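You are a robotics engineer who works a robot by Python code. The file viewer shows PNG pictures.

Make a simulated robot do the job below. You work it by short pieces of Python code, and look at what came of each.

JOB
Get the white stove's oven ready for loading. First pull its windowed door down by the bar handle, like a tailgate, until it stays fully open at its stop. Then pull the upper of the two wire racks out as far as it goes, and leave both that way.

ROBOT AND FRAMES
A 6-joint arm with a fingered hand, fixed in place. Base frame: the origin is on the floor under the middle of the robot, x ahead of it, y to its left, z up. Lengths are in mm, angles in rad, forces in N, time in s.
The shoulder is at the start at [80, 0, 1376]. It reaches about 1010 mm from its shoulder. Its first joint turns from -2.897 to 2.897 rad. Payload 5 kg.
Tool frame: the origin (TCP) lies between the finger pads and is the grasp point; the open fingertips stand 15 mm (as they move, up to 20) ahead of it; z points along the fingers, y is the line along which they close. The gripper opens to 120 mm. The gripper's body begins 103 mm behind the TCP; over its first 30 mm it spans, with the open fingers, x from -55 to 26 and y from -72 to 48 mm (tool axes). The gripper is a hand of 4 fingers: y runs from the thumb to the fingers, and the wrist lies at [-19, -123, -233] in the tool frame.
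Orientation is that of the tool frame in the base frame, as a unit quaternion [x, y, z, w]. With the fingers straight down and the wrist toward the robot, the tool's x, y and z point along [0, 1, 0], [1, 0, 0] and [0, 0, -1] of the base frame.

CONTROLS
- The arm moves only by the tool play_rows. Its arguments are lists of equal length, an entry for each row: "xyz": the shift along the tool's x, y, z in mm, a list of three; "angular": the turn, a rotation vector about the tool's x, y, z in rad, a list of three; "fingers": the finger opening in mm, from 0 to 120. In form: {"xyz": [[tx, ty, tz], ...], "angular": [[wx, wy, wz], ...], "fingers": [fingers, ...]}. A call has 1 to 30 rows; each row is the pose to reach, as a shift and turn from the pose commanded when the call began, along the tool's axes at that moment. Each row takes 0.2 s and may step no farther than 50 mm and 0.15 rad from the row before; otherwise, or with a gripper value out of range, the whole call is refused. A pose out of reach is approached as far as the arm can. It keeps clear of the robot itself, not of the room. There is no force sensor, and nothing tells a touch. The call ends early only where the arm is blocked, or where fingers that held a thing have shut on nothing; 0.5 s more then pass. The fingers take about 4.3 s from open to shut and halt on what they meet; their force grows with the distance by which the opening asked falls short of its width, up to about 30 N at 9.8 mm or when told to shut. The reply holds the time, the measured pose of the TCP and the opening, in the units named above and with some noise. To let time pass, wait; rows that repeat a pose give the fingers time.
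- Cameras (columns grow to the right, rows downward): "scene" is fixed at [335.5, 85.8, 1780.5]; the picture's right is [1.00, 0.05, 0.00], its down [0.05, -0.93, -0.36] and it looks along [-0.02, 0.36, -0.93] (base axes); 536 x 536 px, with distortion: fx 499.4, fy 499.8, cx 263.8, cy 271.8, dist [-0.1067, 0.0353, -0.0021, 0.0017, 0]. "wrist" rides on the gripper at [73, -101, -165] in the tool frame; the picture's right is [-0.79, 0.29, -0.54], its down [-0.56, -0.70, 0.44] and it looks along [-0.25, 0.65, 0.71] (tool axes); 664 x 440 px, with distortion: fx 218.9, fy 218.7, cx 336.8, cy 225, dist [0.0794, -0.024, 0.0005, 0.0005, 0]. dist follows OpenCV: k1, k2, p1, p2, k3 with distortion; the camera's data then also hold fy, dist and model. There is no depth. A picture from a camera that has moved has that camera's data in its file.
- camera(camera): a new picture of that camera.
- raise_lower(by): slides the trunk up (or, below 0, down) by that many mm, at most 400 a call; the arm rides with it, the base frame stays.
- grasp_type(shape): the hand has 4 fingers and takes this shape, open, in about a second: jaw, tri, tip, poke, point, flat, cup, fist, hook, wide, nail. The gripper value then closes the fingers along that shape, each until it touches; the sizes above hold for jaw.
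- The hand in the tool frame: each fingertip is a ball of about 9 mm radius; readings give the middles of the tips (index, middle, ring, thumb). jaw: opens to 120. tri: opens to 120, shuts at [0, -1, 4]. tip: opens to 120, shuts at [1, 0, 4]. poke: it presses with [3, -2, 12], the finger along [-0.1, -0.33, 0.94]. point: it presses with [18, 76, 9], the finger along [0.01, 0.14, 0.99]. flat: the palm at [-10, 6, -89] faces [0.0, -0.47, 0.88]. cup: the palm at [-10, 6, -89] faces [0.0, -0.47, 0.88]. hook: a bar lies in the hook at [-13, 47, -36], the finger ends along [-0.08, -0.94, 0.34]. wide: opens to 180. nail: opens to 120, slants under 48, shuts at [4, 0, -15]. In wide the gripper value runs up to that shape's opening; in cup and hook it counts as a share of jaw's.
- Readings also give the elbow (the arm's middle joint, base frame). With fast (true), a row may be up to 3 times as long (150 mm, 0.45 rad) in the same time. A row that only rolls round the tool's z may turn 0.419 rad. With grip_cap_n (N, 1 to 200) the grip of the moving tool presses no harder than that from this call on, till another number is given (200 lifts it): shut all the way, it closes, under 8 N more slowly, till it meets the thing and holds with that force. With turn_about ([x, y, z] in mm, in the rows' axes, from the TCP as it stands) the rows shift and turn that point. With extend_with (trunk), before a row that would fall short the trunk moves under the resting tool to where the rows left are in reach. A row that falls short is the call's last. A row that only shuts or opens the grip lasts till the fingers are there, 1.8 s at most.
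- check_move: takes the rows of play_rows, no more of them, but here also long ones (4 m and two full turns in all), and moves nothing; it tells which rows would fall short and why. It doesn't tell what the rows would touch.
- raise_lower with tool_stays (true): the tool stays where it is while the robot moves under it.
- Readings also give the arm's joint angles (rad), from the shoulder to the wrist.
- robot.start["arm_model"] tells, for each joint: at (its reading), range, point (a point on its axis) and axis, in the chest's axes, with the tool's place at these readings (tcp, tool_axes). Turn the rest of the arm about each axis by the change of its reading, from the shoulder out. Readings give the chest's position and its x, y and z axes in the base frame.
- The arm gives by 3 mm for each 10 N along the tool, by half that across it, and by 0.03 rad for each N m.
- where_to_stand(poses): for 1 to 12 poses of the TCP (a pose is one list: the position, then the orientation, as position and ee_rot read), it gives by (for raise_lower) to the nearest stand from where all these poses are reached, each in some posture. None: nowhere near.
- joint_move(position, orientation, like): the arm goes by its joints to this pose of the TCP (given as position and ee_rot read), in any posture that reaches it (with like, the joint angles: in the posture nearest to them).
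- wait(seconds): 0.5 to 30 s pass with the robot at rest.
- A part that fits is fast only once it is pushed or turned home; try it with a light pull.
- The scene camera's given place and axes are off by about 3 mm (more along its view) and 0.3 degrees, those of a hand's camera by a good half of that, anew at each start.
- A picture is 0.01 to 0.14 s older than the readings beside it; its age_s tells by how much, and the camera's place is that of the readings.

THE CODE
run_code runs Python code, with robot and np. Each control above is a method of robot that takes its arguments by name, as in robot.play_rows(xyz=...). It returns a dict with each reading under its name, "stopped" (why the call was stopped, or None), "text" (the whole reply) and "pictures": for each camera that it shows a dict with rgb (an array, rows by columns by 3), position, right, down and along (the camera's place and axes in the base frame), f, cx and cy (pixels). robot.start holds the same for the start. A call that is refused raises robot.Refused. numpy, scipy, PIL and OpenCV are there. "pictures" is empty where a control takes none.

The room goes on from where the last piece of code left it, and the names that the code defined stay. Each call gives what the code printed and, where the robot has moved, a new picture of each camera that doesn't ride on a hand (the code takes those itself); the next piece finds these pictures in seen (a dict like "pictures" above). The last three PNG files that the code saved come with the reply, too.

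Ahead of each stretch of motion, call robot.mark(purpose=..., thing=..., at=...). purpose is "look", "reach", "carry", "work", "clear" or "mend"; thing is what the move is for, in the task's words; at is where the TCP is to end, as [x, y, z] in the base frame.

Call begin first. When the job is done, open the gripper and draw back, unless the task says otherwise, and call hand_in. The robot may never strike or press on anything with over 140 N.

Request:
begin()

```text
The code runs in /workdir/runs/start0.
time_s: 0.0
position: [197.7, 688.0, 1056.9]
ee_rot: [0.707, 0.708, 0.0, 0.0]
finger_gap: 119.7
shape: jaw
fingertips: [[8.4, 68.1, 4.3], [-14.1, 68.3, 5.9], [-36.6, 68.9, 0.4], [-0.5, -68.7, 2.2]]
joint angles: [-1.58, 0.929, 0.0, 1.127, -0.707, -1.957, 1.271]
elbow: [76.9, 349.2, 1160.7]
trunk travel left (down, up): [-655.0, 185.0]
chest position: [0.4, -0.1, 1378.0]
chest axes: [[1.0, -0.0004, 0.0], [0.0004, 1.0, -0.0002], [0.0, 0.0002, 1.0]]
at 0 s; pictures: scene
```

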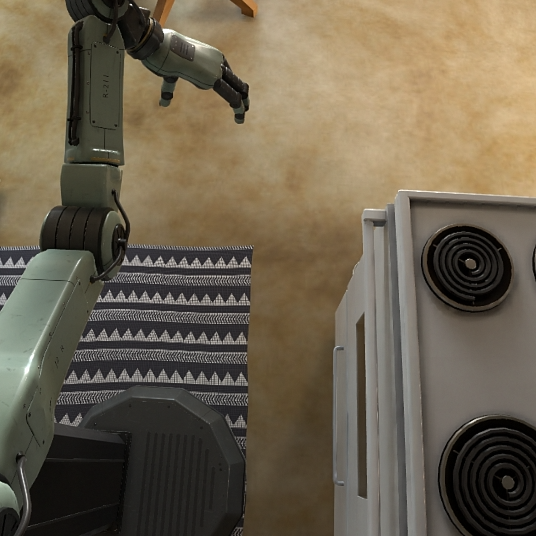

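```python
from PIL import Image
import json
s=robot.start
for k,v in s.items():
    if k!='pictures': print(k, v)
for k,v in s['pictures'].items():
    print(k,{a:b for a,b in v.items() if a!='rgb'})
w=robot.camera(camera='wrist')
p=w['pictures']['wrist']
print({a:b for a,b in p.items() if a!='rgb'})
Image.fromarray(p['rgb']).resize((1328,880),Image.LANCZOS).save('w0.png')
Image.fromarray(s['pictures']['scene']['rgb']).resize((1340,1340),Image.LANCZOS).save('s0.png')
```

```text
stopped None
text time_s: 0.0
position: [197.7, 688.0, 1056.9]
ee_rot: [0.707, 0.708, 0.0, 0.0]
finger_gap: 119.7
shape: jaw
fingertips: [[8.4, 68.1, 4.3], [-14.1, 68.3, 5.9], [-36.6, 68.9, 0.4], [-0.5, -68.7, 2.2]]
joint angles: [-1.58, 0.929, 0.0, 1.127, -0.707, -1.957, 1.271]
elbow: [76.9, 349.2, 1160.7]
trunk travel left (down, up): [-655.0, 185.0]
chest position: [0.4, -0.1, 1378.0]
chest axes: [[1.0, -0.0004, 0.0], [0.0004, 1.0, -0.0002], [0.0, 0.0002, 1.0]]
time_s 0.0
position [197.7, 688.0, 1056.9]
ee_rot [0.707, 0.708, 0.0, 0.0]
finger_gap 119.7
shape jaw
fingertips [[8.4, 68.1, 4.3], [-14.1, 68.3, 5.9], [-36.6, 68.9, 0.4], [-0.5, -68.7, 2.2]]
joint angles [-1.58, 0.929, 0.0, 1.127, -0.707, -1.957, 1.271]
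elbow [76.9, 349.2, 1160.7]
trunk travel left (down, up) [-655.0, 185.0]
chest position [0.4, -0.1, 1378.0]
chest axes [[1.0, -0.0004, 0.0], [0.0004, 1.0, -0.0002], [0.0, 0.0002, 1.0]]
arm_model {'at': [-1.5797, 0.92764, 0.0, 1.12713, -0.70703, -1.95686, 1.2713], 'range': [[-2.86234, 2.86234], [-1.15192, 2.16421], [0.0, 0.0], [0.03491, 2.56563], [-2.86234, 2.86234], [-2.00713, 2.00713], [-3.00197, 3.00197]], 'point': [[80.0, -0.4, 101.1], [80.0, -0.3, -3.9], [79.1, 97.4, -77.2], [76.8, 348.7, -217.0], [75.8, 463.0, -200.7], [74.0, 667.5, -93.1], [116.1, 667.5, -149.0]], 'axis': [[0.0, 0.0002, -1.0], [1.0, 0.009, 0.0], [0.0, 0.0, 0.0], [1.0, 0.009, 0.0], [-0.0079, 0.885, 0.4655], [0.763, -0.2955, 0.5749], [0.6018, -0.0001, -0.7987]], 'slides': [False, False, False, False, False, False, False], 'tcp': [196.9, 686.9, -326.1], 'tool_axes': [[0.0004, 1.0, 0.0002], [1.0, -0.0004, -0.0001], [-0.0001, 0.0002, -1.0]]}
scene {'position': array([ 335.5,   85.8, 1780.5]), 'right': array([0.9986, 0.0522, 0.    ]), 'down': array([ 0.0488, -0.933 , -0.3566]), 'along': array([-0.0186,  0.3561, -0.9343]), 'f': 499.4, 'cx': 263.8, 'cy': 271.8, 'fy': 499.8, 'dist': array([-0.1067,  0.0353, -0.0021,  0.0017,  0.    ]), 'model': 'radial', 'age_s': 0.093}
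wrist {'position': array([  97.5,  759.6, 1222.2]), 'right': array([ 0.2882, -0.7901,  0.541 ]), 'down': array([-0.7016, -0.5587, -0.4422]), 'along': array([ 0.6517, -0.2522, -0.7154]), 'f': 218.9, 'cx': 336.8, 'cy': 225.0, 'fy': 218.7, 'dist': array([ 0.0794, -0.024 ,  0.0005,  0.0005,  0.    ]), 'model': 'radial', 'age_s': 0.065}
{'position': array([  97.5,  759.6, 1222.2]), 'right': array([ 0.2882, -0.7901,  0.541 ]), 'down': array([-0.7016, -0.5587, -0.4422]), 'along': array([ 0.6517, -0.2522, -0.7154]), 'f': 218.9, 'cx': 336.8, 'cy': 225.0, 'fy': 218.7, 'dist': array([ 0.0794, -0.024 ,  0.0005,  0.0005,  0.    ]), 'model': 'radial', 'age_s': 0.065}
at 0 s; pictures: w0.png, s0.png
```

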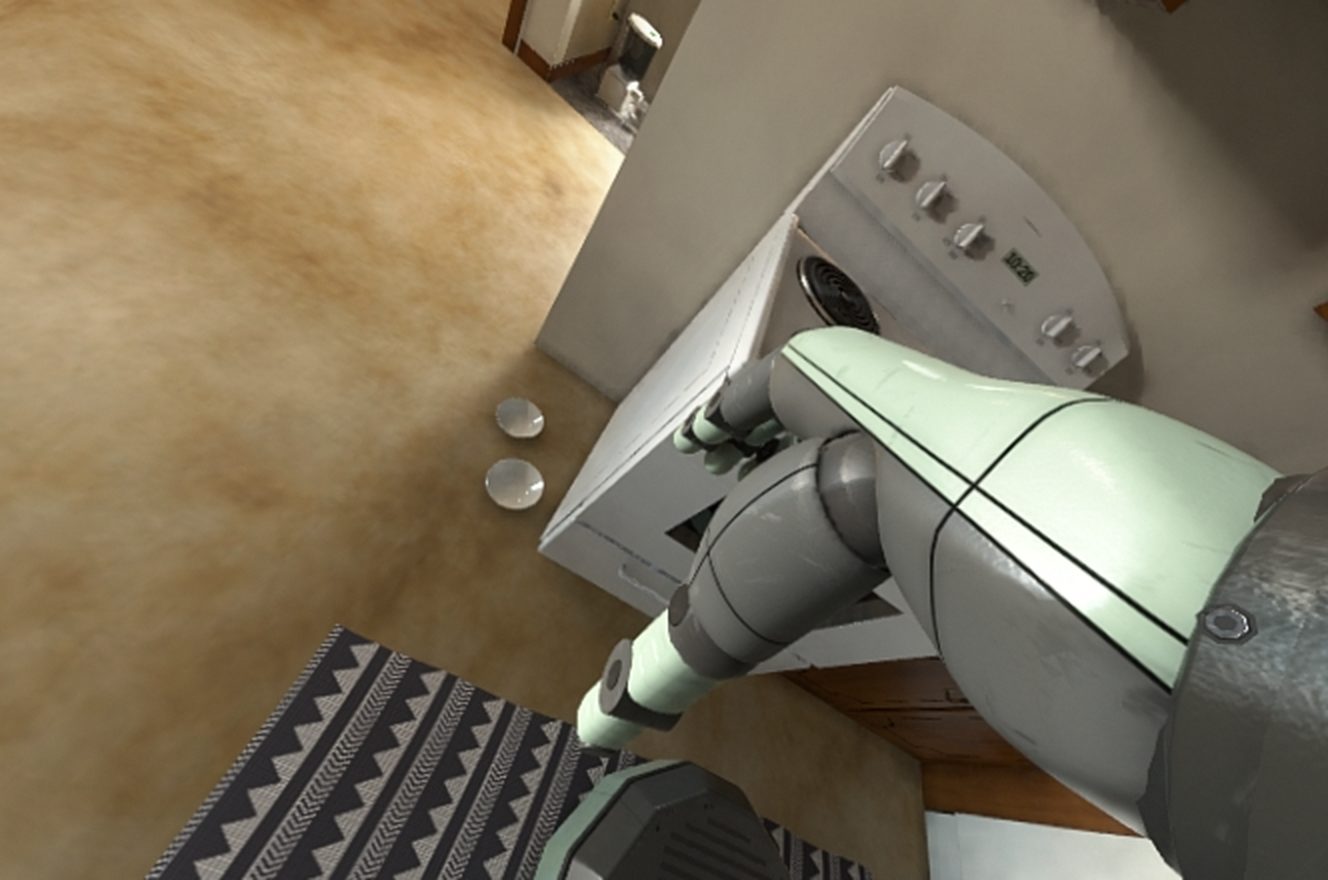

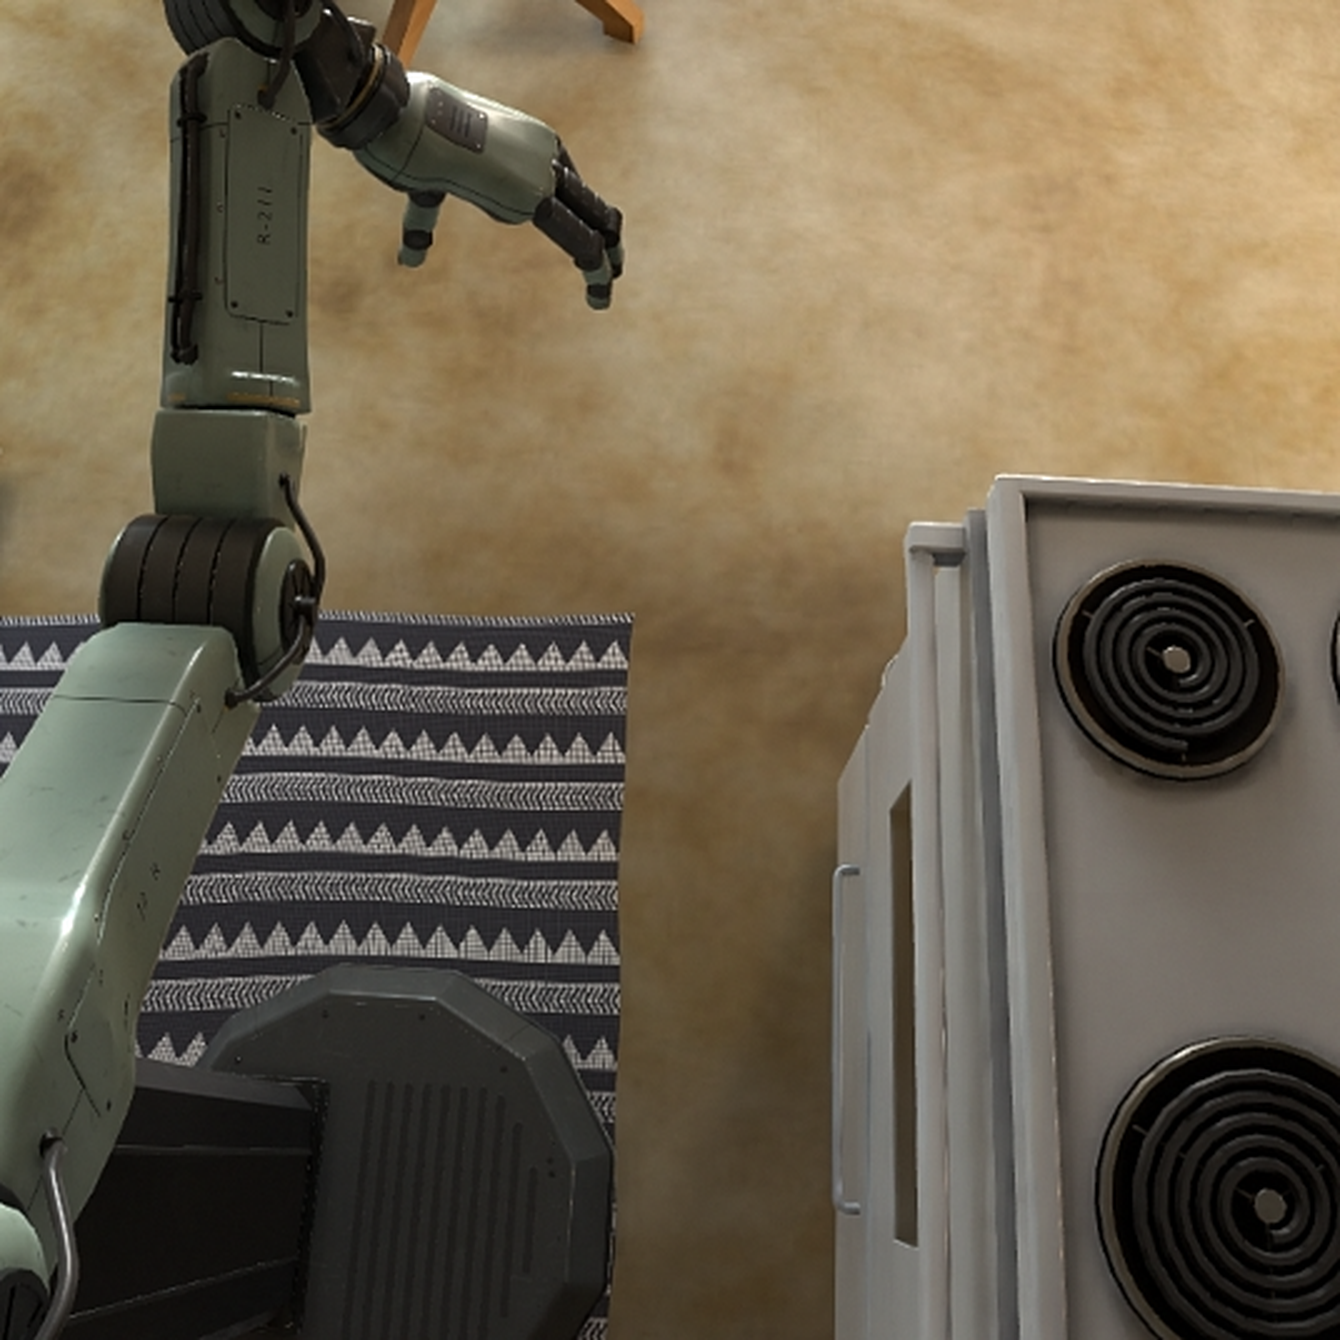

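```python
import cv2
from scipy.spatial.transform import Rotation as Rot
from PIL import ImageDraw
S0=s['pictures']['scene']; W0=p
def K(c): return np.array([[c['f'],0,c['cx']],[0,c['fy'],c['cy']],[0,0,1.]])
def ray(c,u,v):
    n=cv2.undistortPointsIter(np.array([[[u,v]]],float),K(c),np.array(c['dist'],float),None,None,(3,100,1e-9))[0,0]
    d=n[0]*np.array(c['right'])+n[1]*np.array(c['down'])+np.array(c['along'])
    return np.array(c['position'],float),d/np.linalg.norm(d)
def proj(c,P):
    P=np.atleast_2d(np.array(P,float))-np.array(c['position'])
    R=np.array([c['right'],c['down'],c['along']])
    Q=P@R.T
    return cv2.projectPoints(Q,np.zeros(3),np.zeros(3),K(c),np.array(c['dist'],float))[0][:,0]
def tri(*obs):
    A=np.zeros((3,3));b=np.zeros(3);rs=[ray(*o) for o in obs]
    for o,d in rs:
        M=np.eye(3)-np.outer(d,d);A+=M;b+=M@o
    P=np.linalg.solve(A,b)
    return P.round(1),[round(float(np.linalg.norm(np.cross(P-o,d))),1) for o,d in rs]
def onp(c,u,v,ax,val):
    o,d=ray(c,u,v); return (o+d*(val-o[ax])/d[ax]).round(1)
def crop(c,box,sc,name,pts=None,gain=1.0,step=10):
    a=np.clip(c['rgb'].astype(float)*gain,0,255).astype(np.uint8)
    im=Image.fromarray(a).crop(box); im=im.resize((im.width*sc,im.height*sc),Image.BICUBIC)
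    d=ImageDraw.Draw(im)
    for u in range((box[0]//step+1)*step,box[2],step):
        x=(u-box[0]+.5)*sc; d.line([x,0,x,6],fill='yellow'); d.text((x-8,8),str(u),fill='yellow')
    for v in range((box[1]//step+1)*step,box[3],step):
        y=(v-box[1]+.5)*sc; d.line([0,y,6,y],fill='yellow'); d.text((8,y-5),str(v),fill='yellow')
    if pts is not None:
        for u,v in pts:
            x=(u-box[0]+.5)*sc;y=(v-box[1]+.5)*sc; d.ellipse([x-2,y-2,x+2,y+2],fill='red')
    im.save(name)
crop(S0,(320,175,440,325),8,'a.png',gain=1.2)
crop(W0,(260,140,420,320),6,'b.png',gain=1.2)
crop(S0,(320,325,440,536),6,'c.png',gain=1.4)
```

```text
at 0 s; pictures: a.png, b.png, c.png
```

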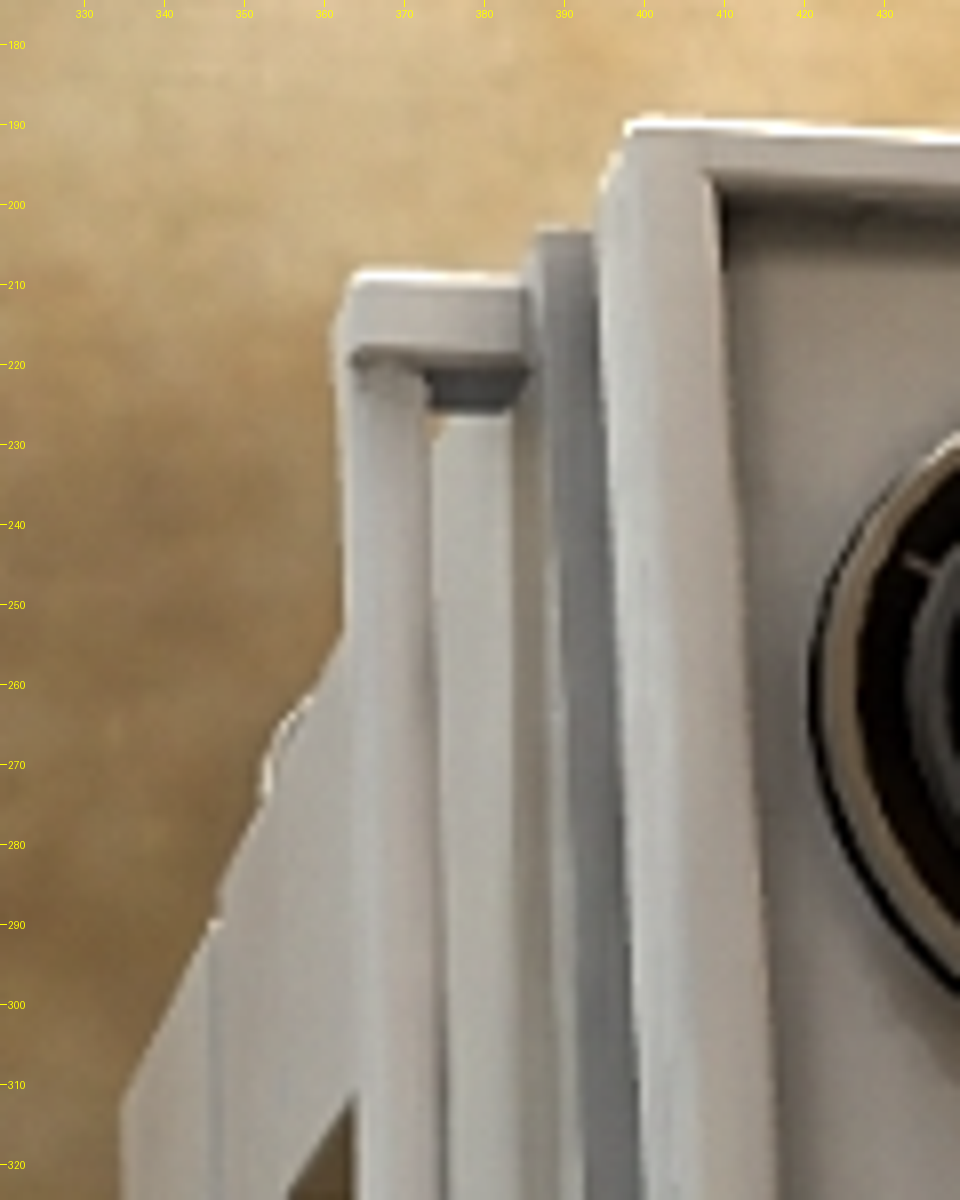

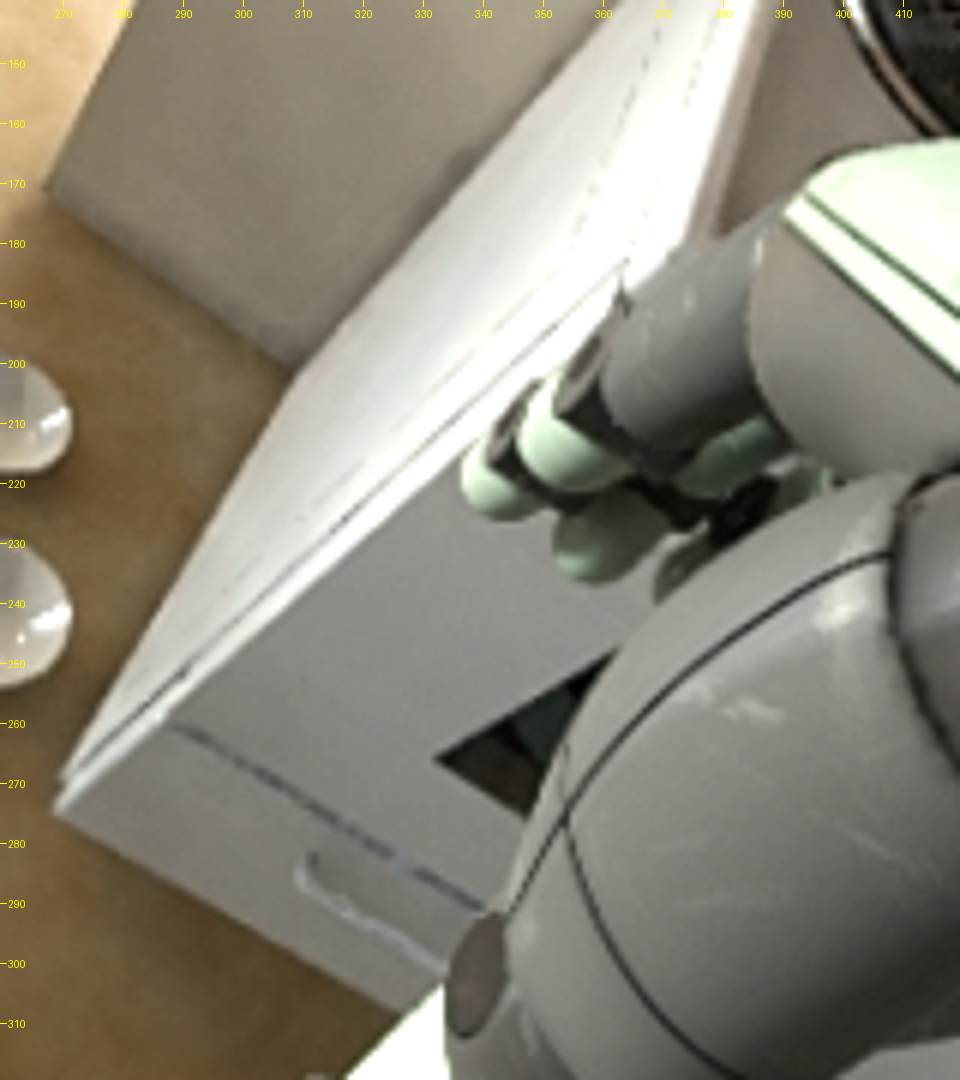

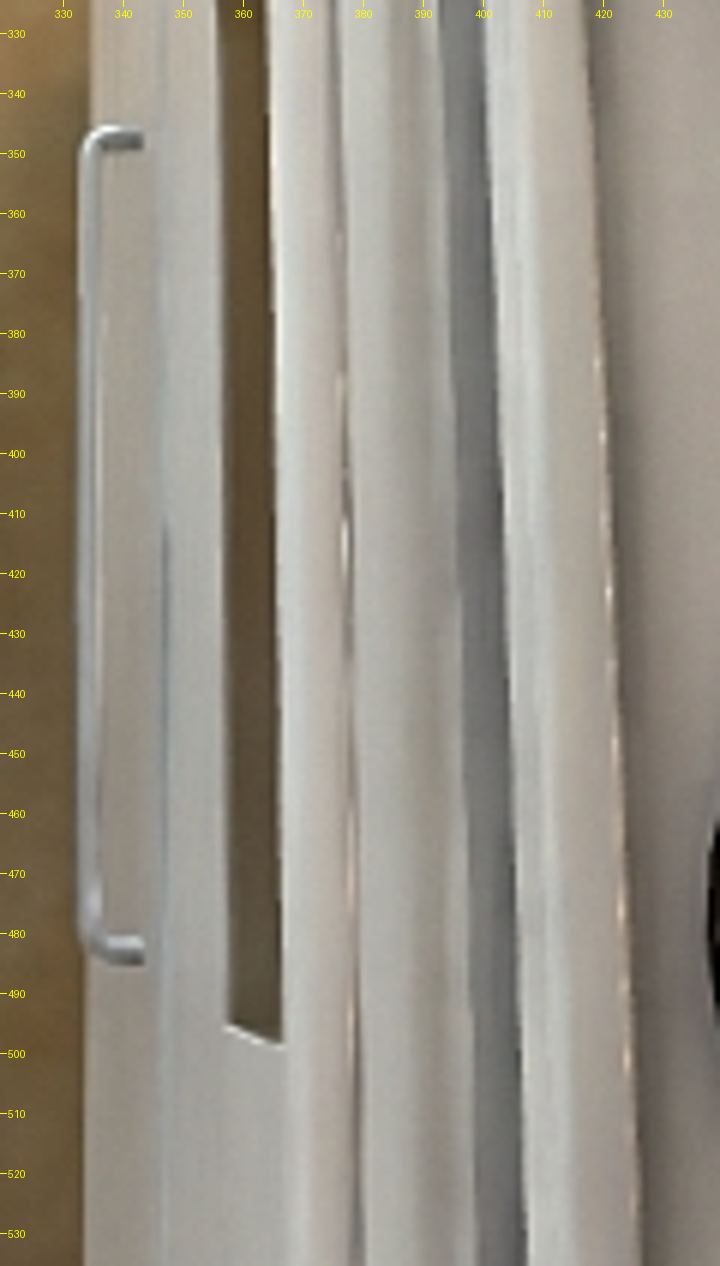

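```python
print('bottom corner',tri((S0,335,312),(W0,268.5,274.5)))
print('door bottom corner',tri((S0,346.3,289),(W0,287,259.5)))
print('window bl',tri((S0,355.5,323.5),(W0,332,266)))
print('drawer handle',tri((S0,343,347.5),(W0,312,282)))
print('burner',tri((S0,470.5,264),(W0,420,146)))
for uv in [(335,312),(333.5,535)]: print('floor',onp(S0,*uv,2,20))
for uv in [(346.3,289),(346.7,535)]: print('doorbot',onp(S0,*uv,2,220))
for z in (780,820,860):
  print(z,[onp(S0,*uv,2,z) for uv in [(367.5,225),(371,400),(373.5,535)]])
for uv in [(245,470),(243,440),(187,390),(135,388)]: print('base',[onp(S0,*uv,2,z) for z in (0,150,250,300)])
print('rug',tri((S0,253.5,245.5),(W0,168,312)))
crop(W0,(250,300,480,440),5,'b.png',gain=1.6)
crop(S0,(0,360,270,536),5,'a.png',gain=2.0)
```

```text
bottom corner (array([567.5, 600.6,  72.4]), [5.8, 5.8])
door bottom corner (array([566.1, 598.9, 325. ]), [2.9, 2.9])
window bl (array([566.3, 447.3, 479.6]), [2.8, 2.8])
drawer handle (array([564.6, 427.9, 265.8]), [2.8, 2.8])
burner (array([727.6, 488.8, 960.3]), [58.9, 58.9])
floor [569.6 612.7  20. ]
floor [ 571.7 -139.9   20. ]
doorbot [580.2 633.9 220. ]
doorbot [ 582.7 -112.8  220. ]
780 [array([541. , 590.7, 780. ]), array([540.9, 207.5, 780. ]), array([543.4, -39.7, 780. ])]
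820 [array([532.8, 570.6, 820. ]), array([532.7, 202.7, 820. ]), array([535.1, -34.7, 820. ])]
860 [array([524.5, 550.4, 860. ]), array([524.5, 197.8, 860. ]), array([526.8, -29.7, 860. ])]
base [array([273.7,  47.5,   0. ]), array([278.9,  50.7, 150. ]), array([282.4,  52.9, 250. ]), array([284.1,  54. , 300. ])]
base [array([260.8, 145.3,   0. ]), array([267.1, 140.3, 150. ]), array([271.3, 137. , 250. ]), array([273.4, 135.3, 300. ])]
base [array([ 52.3, 304. ,   0. ]), array([ 76.1, 285.6, 150. ]), array([ 92. , 273.4, 250. ]), array([100. , 267.2, 300. ])]
base [array([-134.1,  299.2,    0. ]), array([-94.6, 281.2, 150. ]), array([-68.2, 269.2, 250. ]), array([-55. , 263.2, 300. ])]
rug (array([257.1, 871.3,   4.6]), [3.0, 3.0])
at 0 s; pictures: b.png, a.png
```

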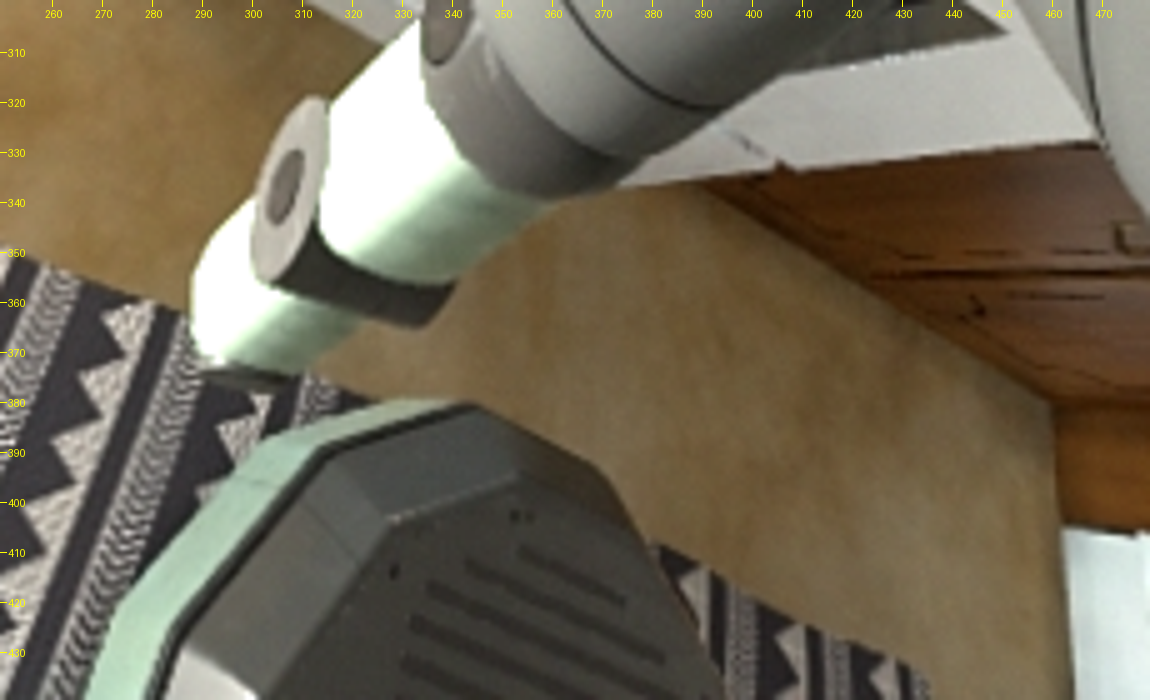

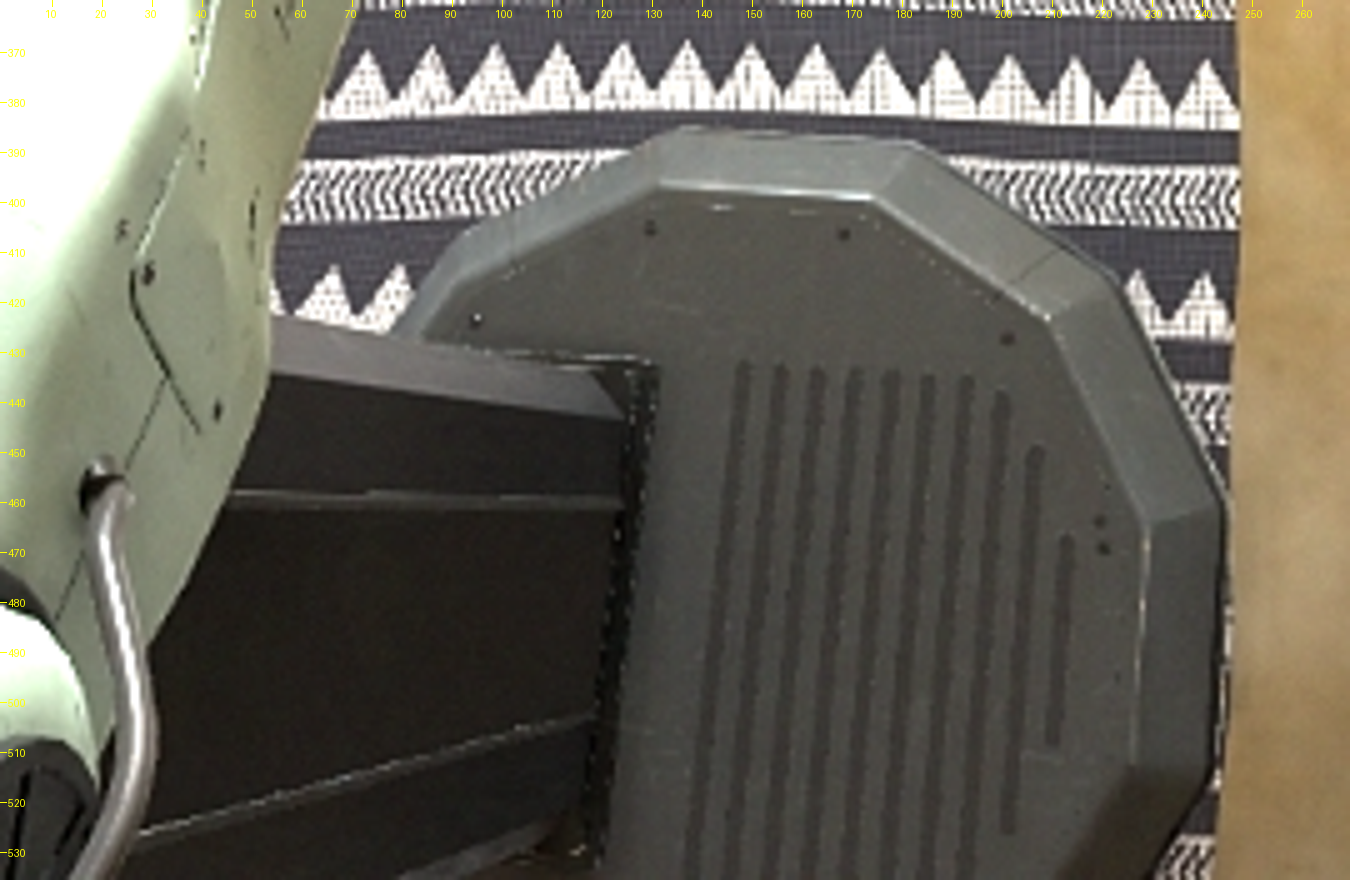

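```python
for n,uv in dict(doortop=(386.5,203),cook=(398,189.5),cooklow=(394.5,198),doorbot=(346.3,289),bot=(335,312),brk_top_in=(385.5,219.5),brk_bot_in=(382.5,226),brk_top_out=(385,209.5),wintr=(366.5,498.5),winbr=(357.5,495)).items():
    print(n,onp(S0,*uv,0,566),onp(S0,*uv,1,599))
for n,uv in dict(winTR=(451,306),winBR=(405.5,314.5),doorBR=(406,333),doorR=(468,328.5),drawR=(375,337),doorBL=(287,259.5),winBL=(332,266),doorL=(336,218),seam=(362,183)).items():
    print(n,onp(W0,*uv,0,566),onp(W0,*uv,1,599))
print('winTR',tri((S0,366.5,498.5),(W0,451,306)))
print('winBR',tri((S0,357.5,495),(W0,405.5,314.5)))
print('base screw',tri((S0,201,427),(W0,328.3,413.7)),tri((S0,219.7,463.7),(W0,352.4,403)))
print('col',onp(S0,131,433,2,270),onp(S0,120,532,2,270))
```

```text
doortop [566.  604.1 859.9] [563.7 599.  868.9]
cook [566.  582.1 953.3] [573.9 599.  925.1]
cooklow [566.  579.5 924.9] [575.1 599.  891.2]
doorbot [566.  602.1 310.5] [564.6 599.  319.4]
bot [566.  604.7  46.9] [563.5 599.   65.9]
brk_top_in [566.  572.9 845.1] [578.4 599.  794.9]
brk_bot_in [566.  571.9 816.3] [578.9 599.  762.4]
brk_top_out [566.  596.9 844.5] [567.  599.  840.6]
wintr [566.   12.5 598.9] [-1278.8   599.  10055.5]
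winbr [566.   12.8 486.9] [-1285.5   599.  10877.9]
winTR [566.   25.7 706.5] [ 200.   599.  1109.4]
winBR [566.   24.9 480.5] [ 199.9  599.  1060.1]
doorBR [ 566.  -131.2  335.5] [ 182.   599.  1062.4]
doorR [ 566.  -146.4  653.7] [ 180.5  599.  1121.4]
drawR [ 566.  -135.8   88.6] [ 181.5  599.  1018.9]
doorBL [566.  601.2 330.3] [572.6 599.  317.7]
winBL [566.  450.5 484.4] [340.9 599.  838.9]
doorL [566.  598.5 732.7] [564.6 599.  734.2]
seam [566.  624.7 896.8] [655.1 599.  835. ]
winTR (array([554.5,  24.1, 707.3]), [10.7, 10.7])
winBR (array([571.2,  12.7, 468.9]), [2.2, 2.2])
base screw (array([148.6, 166.4, 268.7]), [2.0, 2.0]) (array([210.6,  66.7, 267.6]), [1.4, 1.4])
col [-57.9 135.  270. ] [ -55.6 -136.3  270. ]
at 0 s; pictures: none, as the robot has not moved
```

```python
am=s['arm_model']
AT=np.array(am['at']);PT=np.array(am['point']);AX=np.array(am['axis']);RG=np.array(am['range'])
def fk(q,cz=1378.):
    R=np.eye(3);t=np.zeros(3);pts=[]
    for i in range(7):
        pts.append(R@PT[i]+t)
        if np.linalg.norm(AX[i])<.5: continue
        Ri=Rot.from_rotvec(AX[i]/np.linalg.norm(AX[i])*(q[i]-AT[i])).as_matrix()
        t=t+R@(PT[i]-Ri@PT[i]);R=R@Ri
    o=np.array([0,0,cz])
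    return R@np.array(am['tcp'])+t+o, R@np.array(am['tool_axes']).T, np.array(pts)+o
print(fk(s['joint angles']))
def pose(r): return np.array(r['position'],float),Rot.from_quat(r['ee_rot']).as_matrix()
P0,R0=pose(s)
tips=[P0+R0@np.array(t) for t in s['fingertips']]+[P0,P0+R0@np.array([-10,6,-89]),P0+R0@np.array([-19,-123,-233])]
crop(S0,(100,0,270,135),8,'a.png',pts=proj(S0,tips),gain=1.6)
crop(W0,(280,150,520,390),5,'b.png',pts=proj(W0,tips[:6]),gain=1.2)
print(R0.T@(fk(AT)[2][5]-fk(AT)[0]))
```

```text
(array([ 196.67071773,  687.31273017, 1052.77560538]), array([[-7.30767383e-05,  1.00000007e+00, -1.79330357e-04],
       [ 9.99999445e-01,  7.32614538e-05,  1.14229041e-03],
       [ 1.14234361e-03, -1.79166799e-04, -9.99999357e-01]]), array([[ 8.00000000e+01, -4.00000000e-01,  1.47910000e+03],
       [ 7.99999763e+01, -3.00000004e-01,  1.37410000e+03],
       [ 7.90697445e+01,  9.74993189e+01,  1.30093295e+03],
       [ 7.66925970e+01,  3.48988505e+02,  1.16147486e+03],
       [ 7.56584933e+01,  4.63268065e+02,  1.17791544e+03],
       [ 7.37983701e+01,  6.67635019e+02,  1.28576690e+03],
       [ 1.15893938e+02,  6.67707621e+02,  1.22986361e+03]]))
[ -19.22627046 -122.92729772 -233.        ]
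at 0 s; pictures: a.png, b.png
```

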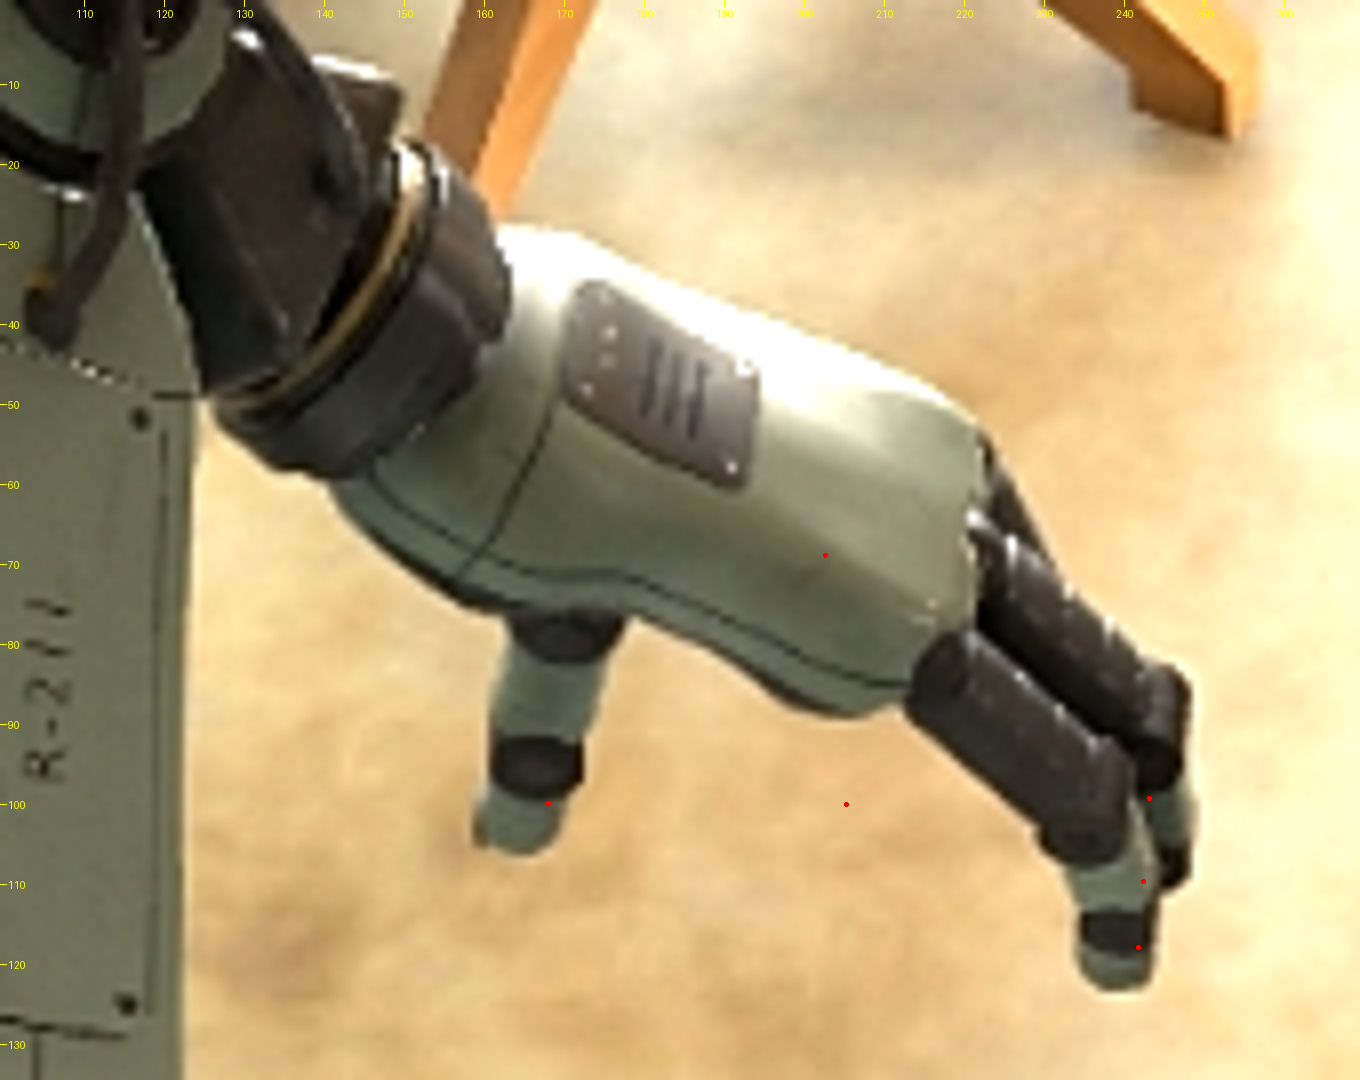

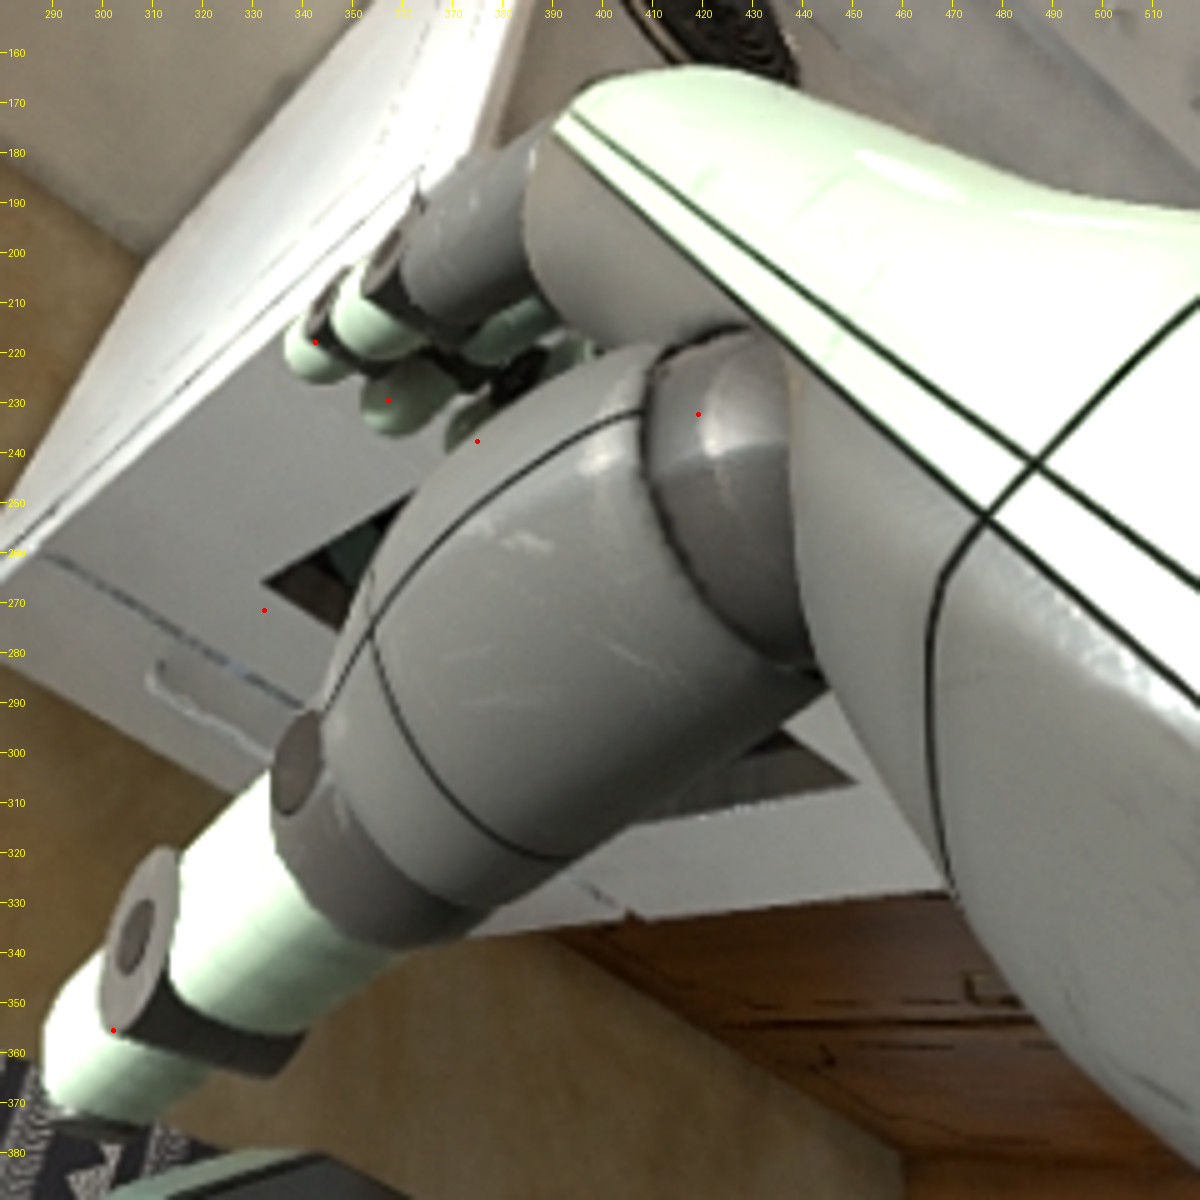

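```python
def totool(P): return (R0.T@(np.array(P)-P0)).round(1)
for n,uv in dict(mcp=(216,84),pip=(235.5,101),dip=(239,115.5),tip=(239,118.5)).items():
    print('ring',n,totool(onp(S0,uv[0]+2.8,uv[1]-0.5,1,P0[1]-36.6)))
for n,uv in dict(pip=(357,201),dip=(344,209),tip=(343,219)).items():
    print('index',n,totool(onp(W0,*uv,1,P0[1]+(8.4 if n=='tip' else 17))))
print('thumb ip',totool(tri((S0,167+2.8,95),(W0,311,343))[0]),'mp',totool(tri((S0,170+2.8,76),(W0,354,313))[0]))
from scipy.optimize import least_squares
idx=[0,1,3,4,5,6]
def ik(P,R,cz,q0):
    def full(x):
        q=np.zeros(7);q[idx]=x;return q
    def f(x):
        p,r,_=fk(full(x),cz); return np.r_[(p-P),300*Rot.from_matrix(r@R.T).as_rotvec()]
    x0=np.clip(np.array(q0)[idx],RG[idx,0]+1e-3,RG[idx,1]-1e-3)
    r=least_squares(f,x0,bounds=(RG[idx,0],RG[idx,1]))
    return full(r.x),float(np.linalg.norm(r.fun))
def Rp(pitch,up,yaw=0):
    # tool z points +x, pitched down by pitch (deg); up=+1: fingers on top / door side
    a=np.radians(pitch); z=np.array([np.cos(a),0,-np.sin(a)]); y=up*np.array([np.sin(a),0,np.cos(a)])
    return Rot.from_euler('z',yaw,degrees=True).as_matrix()@np.c_[np.cross(y,z),y,z]
def allik(P,R,cz):
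    out=[]
    for j1 in (-1.5,-0.7):
      for j5 in (-2,-0.7,0.7,2):
        for j6 in (-1.5,1.5):
          for j7 in (-1.5,1.5):
            q,e=ik(P,R,cz,[j1,.8,0,1.2,j5,j6,j7])
            if e<1 and not any(np.abs(q-o).max()<.05 for o in out): out.append(q)
    return out
np.set_printoptions(precision=2,suppress=True,linewidth=150)
for nm,P,R,cz in [('over start',[531,450,830],Rp(70,1),1378),('under start',[531,450,830],Rp(-20,-1),1250),('under end',[80,450,280],Rp(-20,-1),750),('over end',[80,450,280],Rp(45,1),750)]:
    print(nm); [print('  ',q) for q in allik(np.array(P),R,cz)]
```

```text
ring mcp [-36.6  34.8 -85.7]
ring pip [-36.7  64.7 -45.8]
ring dip [-36.7  69.2  -7.8]
ring tip [-36.7  68.9   0.6]
index pip [ 16.9  56.1 -37.6]
index dip [ 16.9  63.7 -12.2]
index tip [ 8.3 65.4  2.4]
thumb ip [  1.3 -62.8  -9.8] mp [  3.  -50.1 -56.6]
over start
   [-1.03  0.3   0.    1.41 -0.88 -1.22  1.14]
   [-1.03  0.3   0.    1.41  2.26  1.22 -2.  ]
under start
   [-1.19  0.32  0.    1.35 -1.22 -1.24 -1.79]
   [-1.19  0.32  0.    1.35  1.92  1.24  1.36]
under end
over end
at 0 s; pictures: none, as the robot has not moved
```

```python
H=np.array([580.,0,330.]);B0=np.array([533.,0,830.])
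def bar(th,y,H=None,B=None):
    H=globals()['H'] if H is None else H; B=B0 if B is None else B
    return H+Rot.from_euler('y',-th,degrees=True).apply(B-H)+[0,y,0]
print(bar(90,420),bar(45,420))
for nm,off in (('jaw',np.array([-14,0,-10.])),('hook',np.array([-13,45,-42.]))):
  for y in (420,500):
    for cz in (725,780,830,880,930):
        row=[]
        for th,pts,q0 in ((0,(-20,0,20),[-1.19,0.32,0,1.35,-1.22,-1.24,-1.79]),(45,(-20,0),[-2,0.9,0,1.5,-1.5,-1.8,-1.5]),(70,(-20,0),[-2,0.9,0,1.,-1.5,-1.8,-1.5]),(90,(-45,-35,-25,-15),[-2,0.9,0,.6,-1.5,-1.8,-1.5])):
            for pt in pts:
                R=Rp(pt,-1);q,e=ik(bar(th,y)-R@off,R,cz,q0)
                row.append(f'{th}/{pt}:'+(f'{q[3]:.2f},{q[5]:.2f}' if e<1 else f'X{e:.0f}'))
        print(nm,y,cz,' '.join(row))
```

```text
[ 80. 420. 283.] [193.21 420.   650.32]
jaw 420 725 0/-20:1.92,-1.78 0/0:X37 0/20:X128 45/-20:2.08,-1.98 45/0:X80 70/-20:X46 70/0:X93 90/-45:X33 90/-35:X28 90/-25:X28 90/-15:X31
jaw 420 780 0/-20:1.97,-1.74 0/0:X28 0/20:X119 45/-20:2.06,-1.99 45/0:X77 70/-20:X43 70/0:X79 90/-45:X5 90/-35:X16 90/-25:X11 90/-15:X10
jaw 420 830 0/-20:2.00,-1.70 0/0:X19 0/20:X108 45/-20:2.01,-2.00 45/0:X71 70/-20:X37 70/0:X62 90/-45:X28 90/-35:X3 90/-25:0.76,-1.96 90/-15:1.03,-1.96
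jaw 420 880 0/-20:2.00,-1.65 0/0:X6 0/20:X95 45/-20:1.96,-2.00 45/0:X62 70/-20:X27 70/0:X43 90/-45:X60 90/-35:X33 90/-25:X7 90/-15:0.74,-1.85
jaw 420 930 0/-20:1.99,-1.59 0/0:1.96,-1.98 0/20:X79 45/-20:1.88,-1.99 45/0:X49 70/-20:X12 70/0:X20 90/-45:X91 90/-35:X64 90/-25:X36 90/-15:X9
jaw 500 725 0/-20:1.66,-1.71 0/0:X9 0/20:X72 45/-20:1.81,-1.97 45/0:X70 70/-20:X25 70/0:X69 90/-45:X6 90/-35:0.66,-2.00 90/-25:0.91,-1.99 90/-15:1.10,-2.00
jaw 500 780 0/-20:1.70,-1.68 0/0:X2 0/20:X83 45/-20:1.79,-1.97 45/0:X64 70/-20:X19 70/0:X53 90/-45:X36 90/-35:X14 90/-25:0.56,-1.90 90/-15:0.88,-1.91
jaw 500 830 0/-20:1.73,-1.64 0/0:1.63,-1.98 0/20:X76 45/-20:1.75,-1.96 45/0:X55 70/-20:X9 70/0:X34 90/-45:X64 90/-35:X41 90/-25:X17 90/-15:0.53,-1.79
jaw 500 880 0/-20:1.74,-1.60 0/0:1.67,-1.94 0/20:X64 45/-20:1.69,-1.95 45/0:X44 70/-20:1.12,-1.99 70/0:X12 90/-45:X94 90/-35:X69 90/-25:X43 90/-15:X18
jaw 500 930 0/-20:1.72,-1.56 0/0:1.69,-1.89 0/20:X50 45/-20:1.61,-1.94 45/0:X30 70/-20:0.91,-1.93 70/0:1.28,-1.96 90/-45:X123 90/-35:X97 90/-25:X71 90/-15:X44
hook 420 725 0/-20:1.83,-1.80 0/0:X32 0/20:X89 45/-20:2.09,-1.94 45/0:X72 70/-20:X38 70/0:X89 90/-45:X34 90/-35:X31 90/-25:X32 90/-15:X36
hook 420 780 0/-20:1.90,-1.77 0/0:X26 0/20:X104 45/-20:2.09,-1.96 45/0:X71 70/-20:X38 70/0:X78 90/-45:X38 90/-35:X28 90/-25:X22 90/-15:X20
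hook 420 830 0/-20:1.94,-1.73 0/0:X18 0/20:X96 45/-20:2.07,-1.97 45/0:X67 70/-20:X36 70/0:X63 90/-45:X10 90/-35:X17 90/-25:X7 90/-15:X1
hook 420 880 0/-20:1.97,-1.69 0/0:X7 0/20:X85 45/-20:2.03,-1.98 45/0:X59 70/-20:X29 70/0:X46 90/-45:X28 90/-35:0.21,-1.93 90/-25:0.82,-1.96 90/-15:1.08,-1.94
hook 420 930 0/-20:1.98,-1.64 0/0:1.88,-1.99 0/20:X71 45/-20:1.97,-1.97 45/0:X48 70/-20:X20 70/0:X26 90/-45:X60 90/-35:X31 90/-25:X2 90/-15:0.81,-1.83
hook 500 725 0/-20:1.56,-1.71 0/0:1.34,-2.01 0/20:X41 45/-20:1.82,-1.95 45/0:X66 70/-20:X21 70/0:X69 90/-45:X15 90/-35:X6 90/-25:X4 90/-15:X7
hook 500 780 0/-20:1.63,-1.69 0/0:1.45,-1.99 0/20:X54 45/-20:1.82,-1.95 45/0:X61 70/-20:X18 70/0:X55 90/-45:X9 90/-35:0.65,-1.99 90/-25:0.93,-1.97 90/-15:1.13,-1.97
hook 500 830 0/-20:1.68,-1.66 0/0:1.52,-1.97 0/20:X55 45/-20:1.80,-1.95 45/0:X53 70/-20:X12 70/0:X39 90/-45:X36 90/-35:X11 90/-25:0.64,-1.90 90/-15:0.93,-1.90
hook 500 880 0/-20:1.70,-1.63 0/0:1.58,-1.94 0/20:X48 45/-20:1.76,-1.94 45/0:X44 70/-20:X3 70/0:X20 90/-45:X65 90/-35:X38 90/-25:X12 90/-15:0.63,-1.79
hook 500 930 0/-20:1.71,-1.59 0/0:1.61,-1.89 0/20:X37 45/-20:1.70,-1.93 45/0:X31 70/-20:1.15,-1.98 70/0:1.43,-2.00 90/-45:X94 90/-35:X66 90/-25:X39 90/-15:X13
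at 0 s; pictures: none, as the robot has not moved
```

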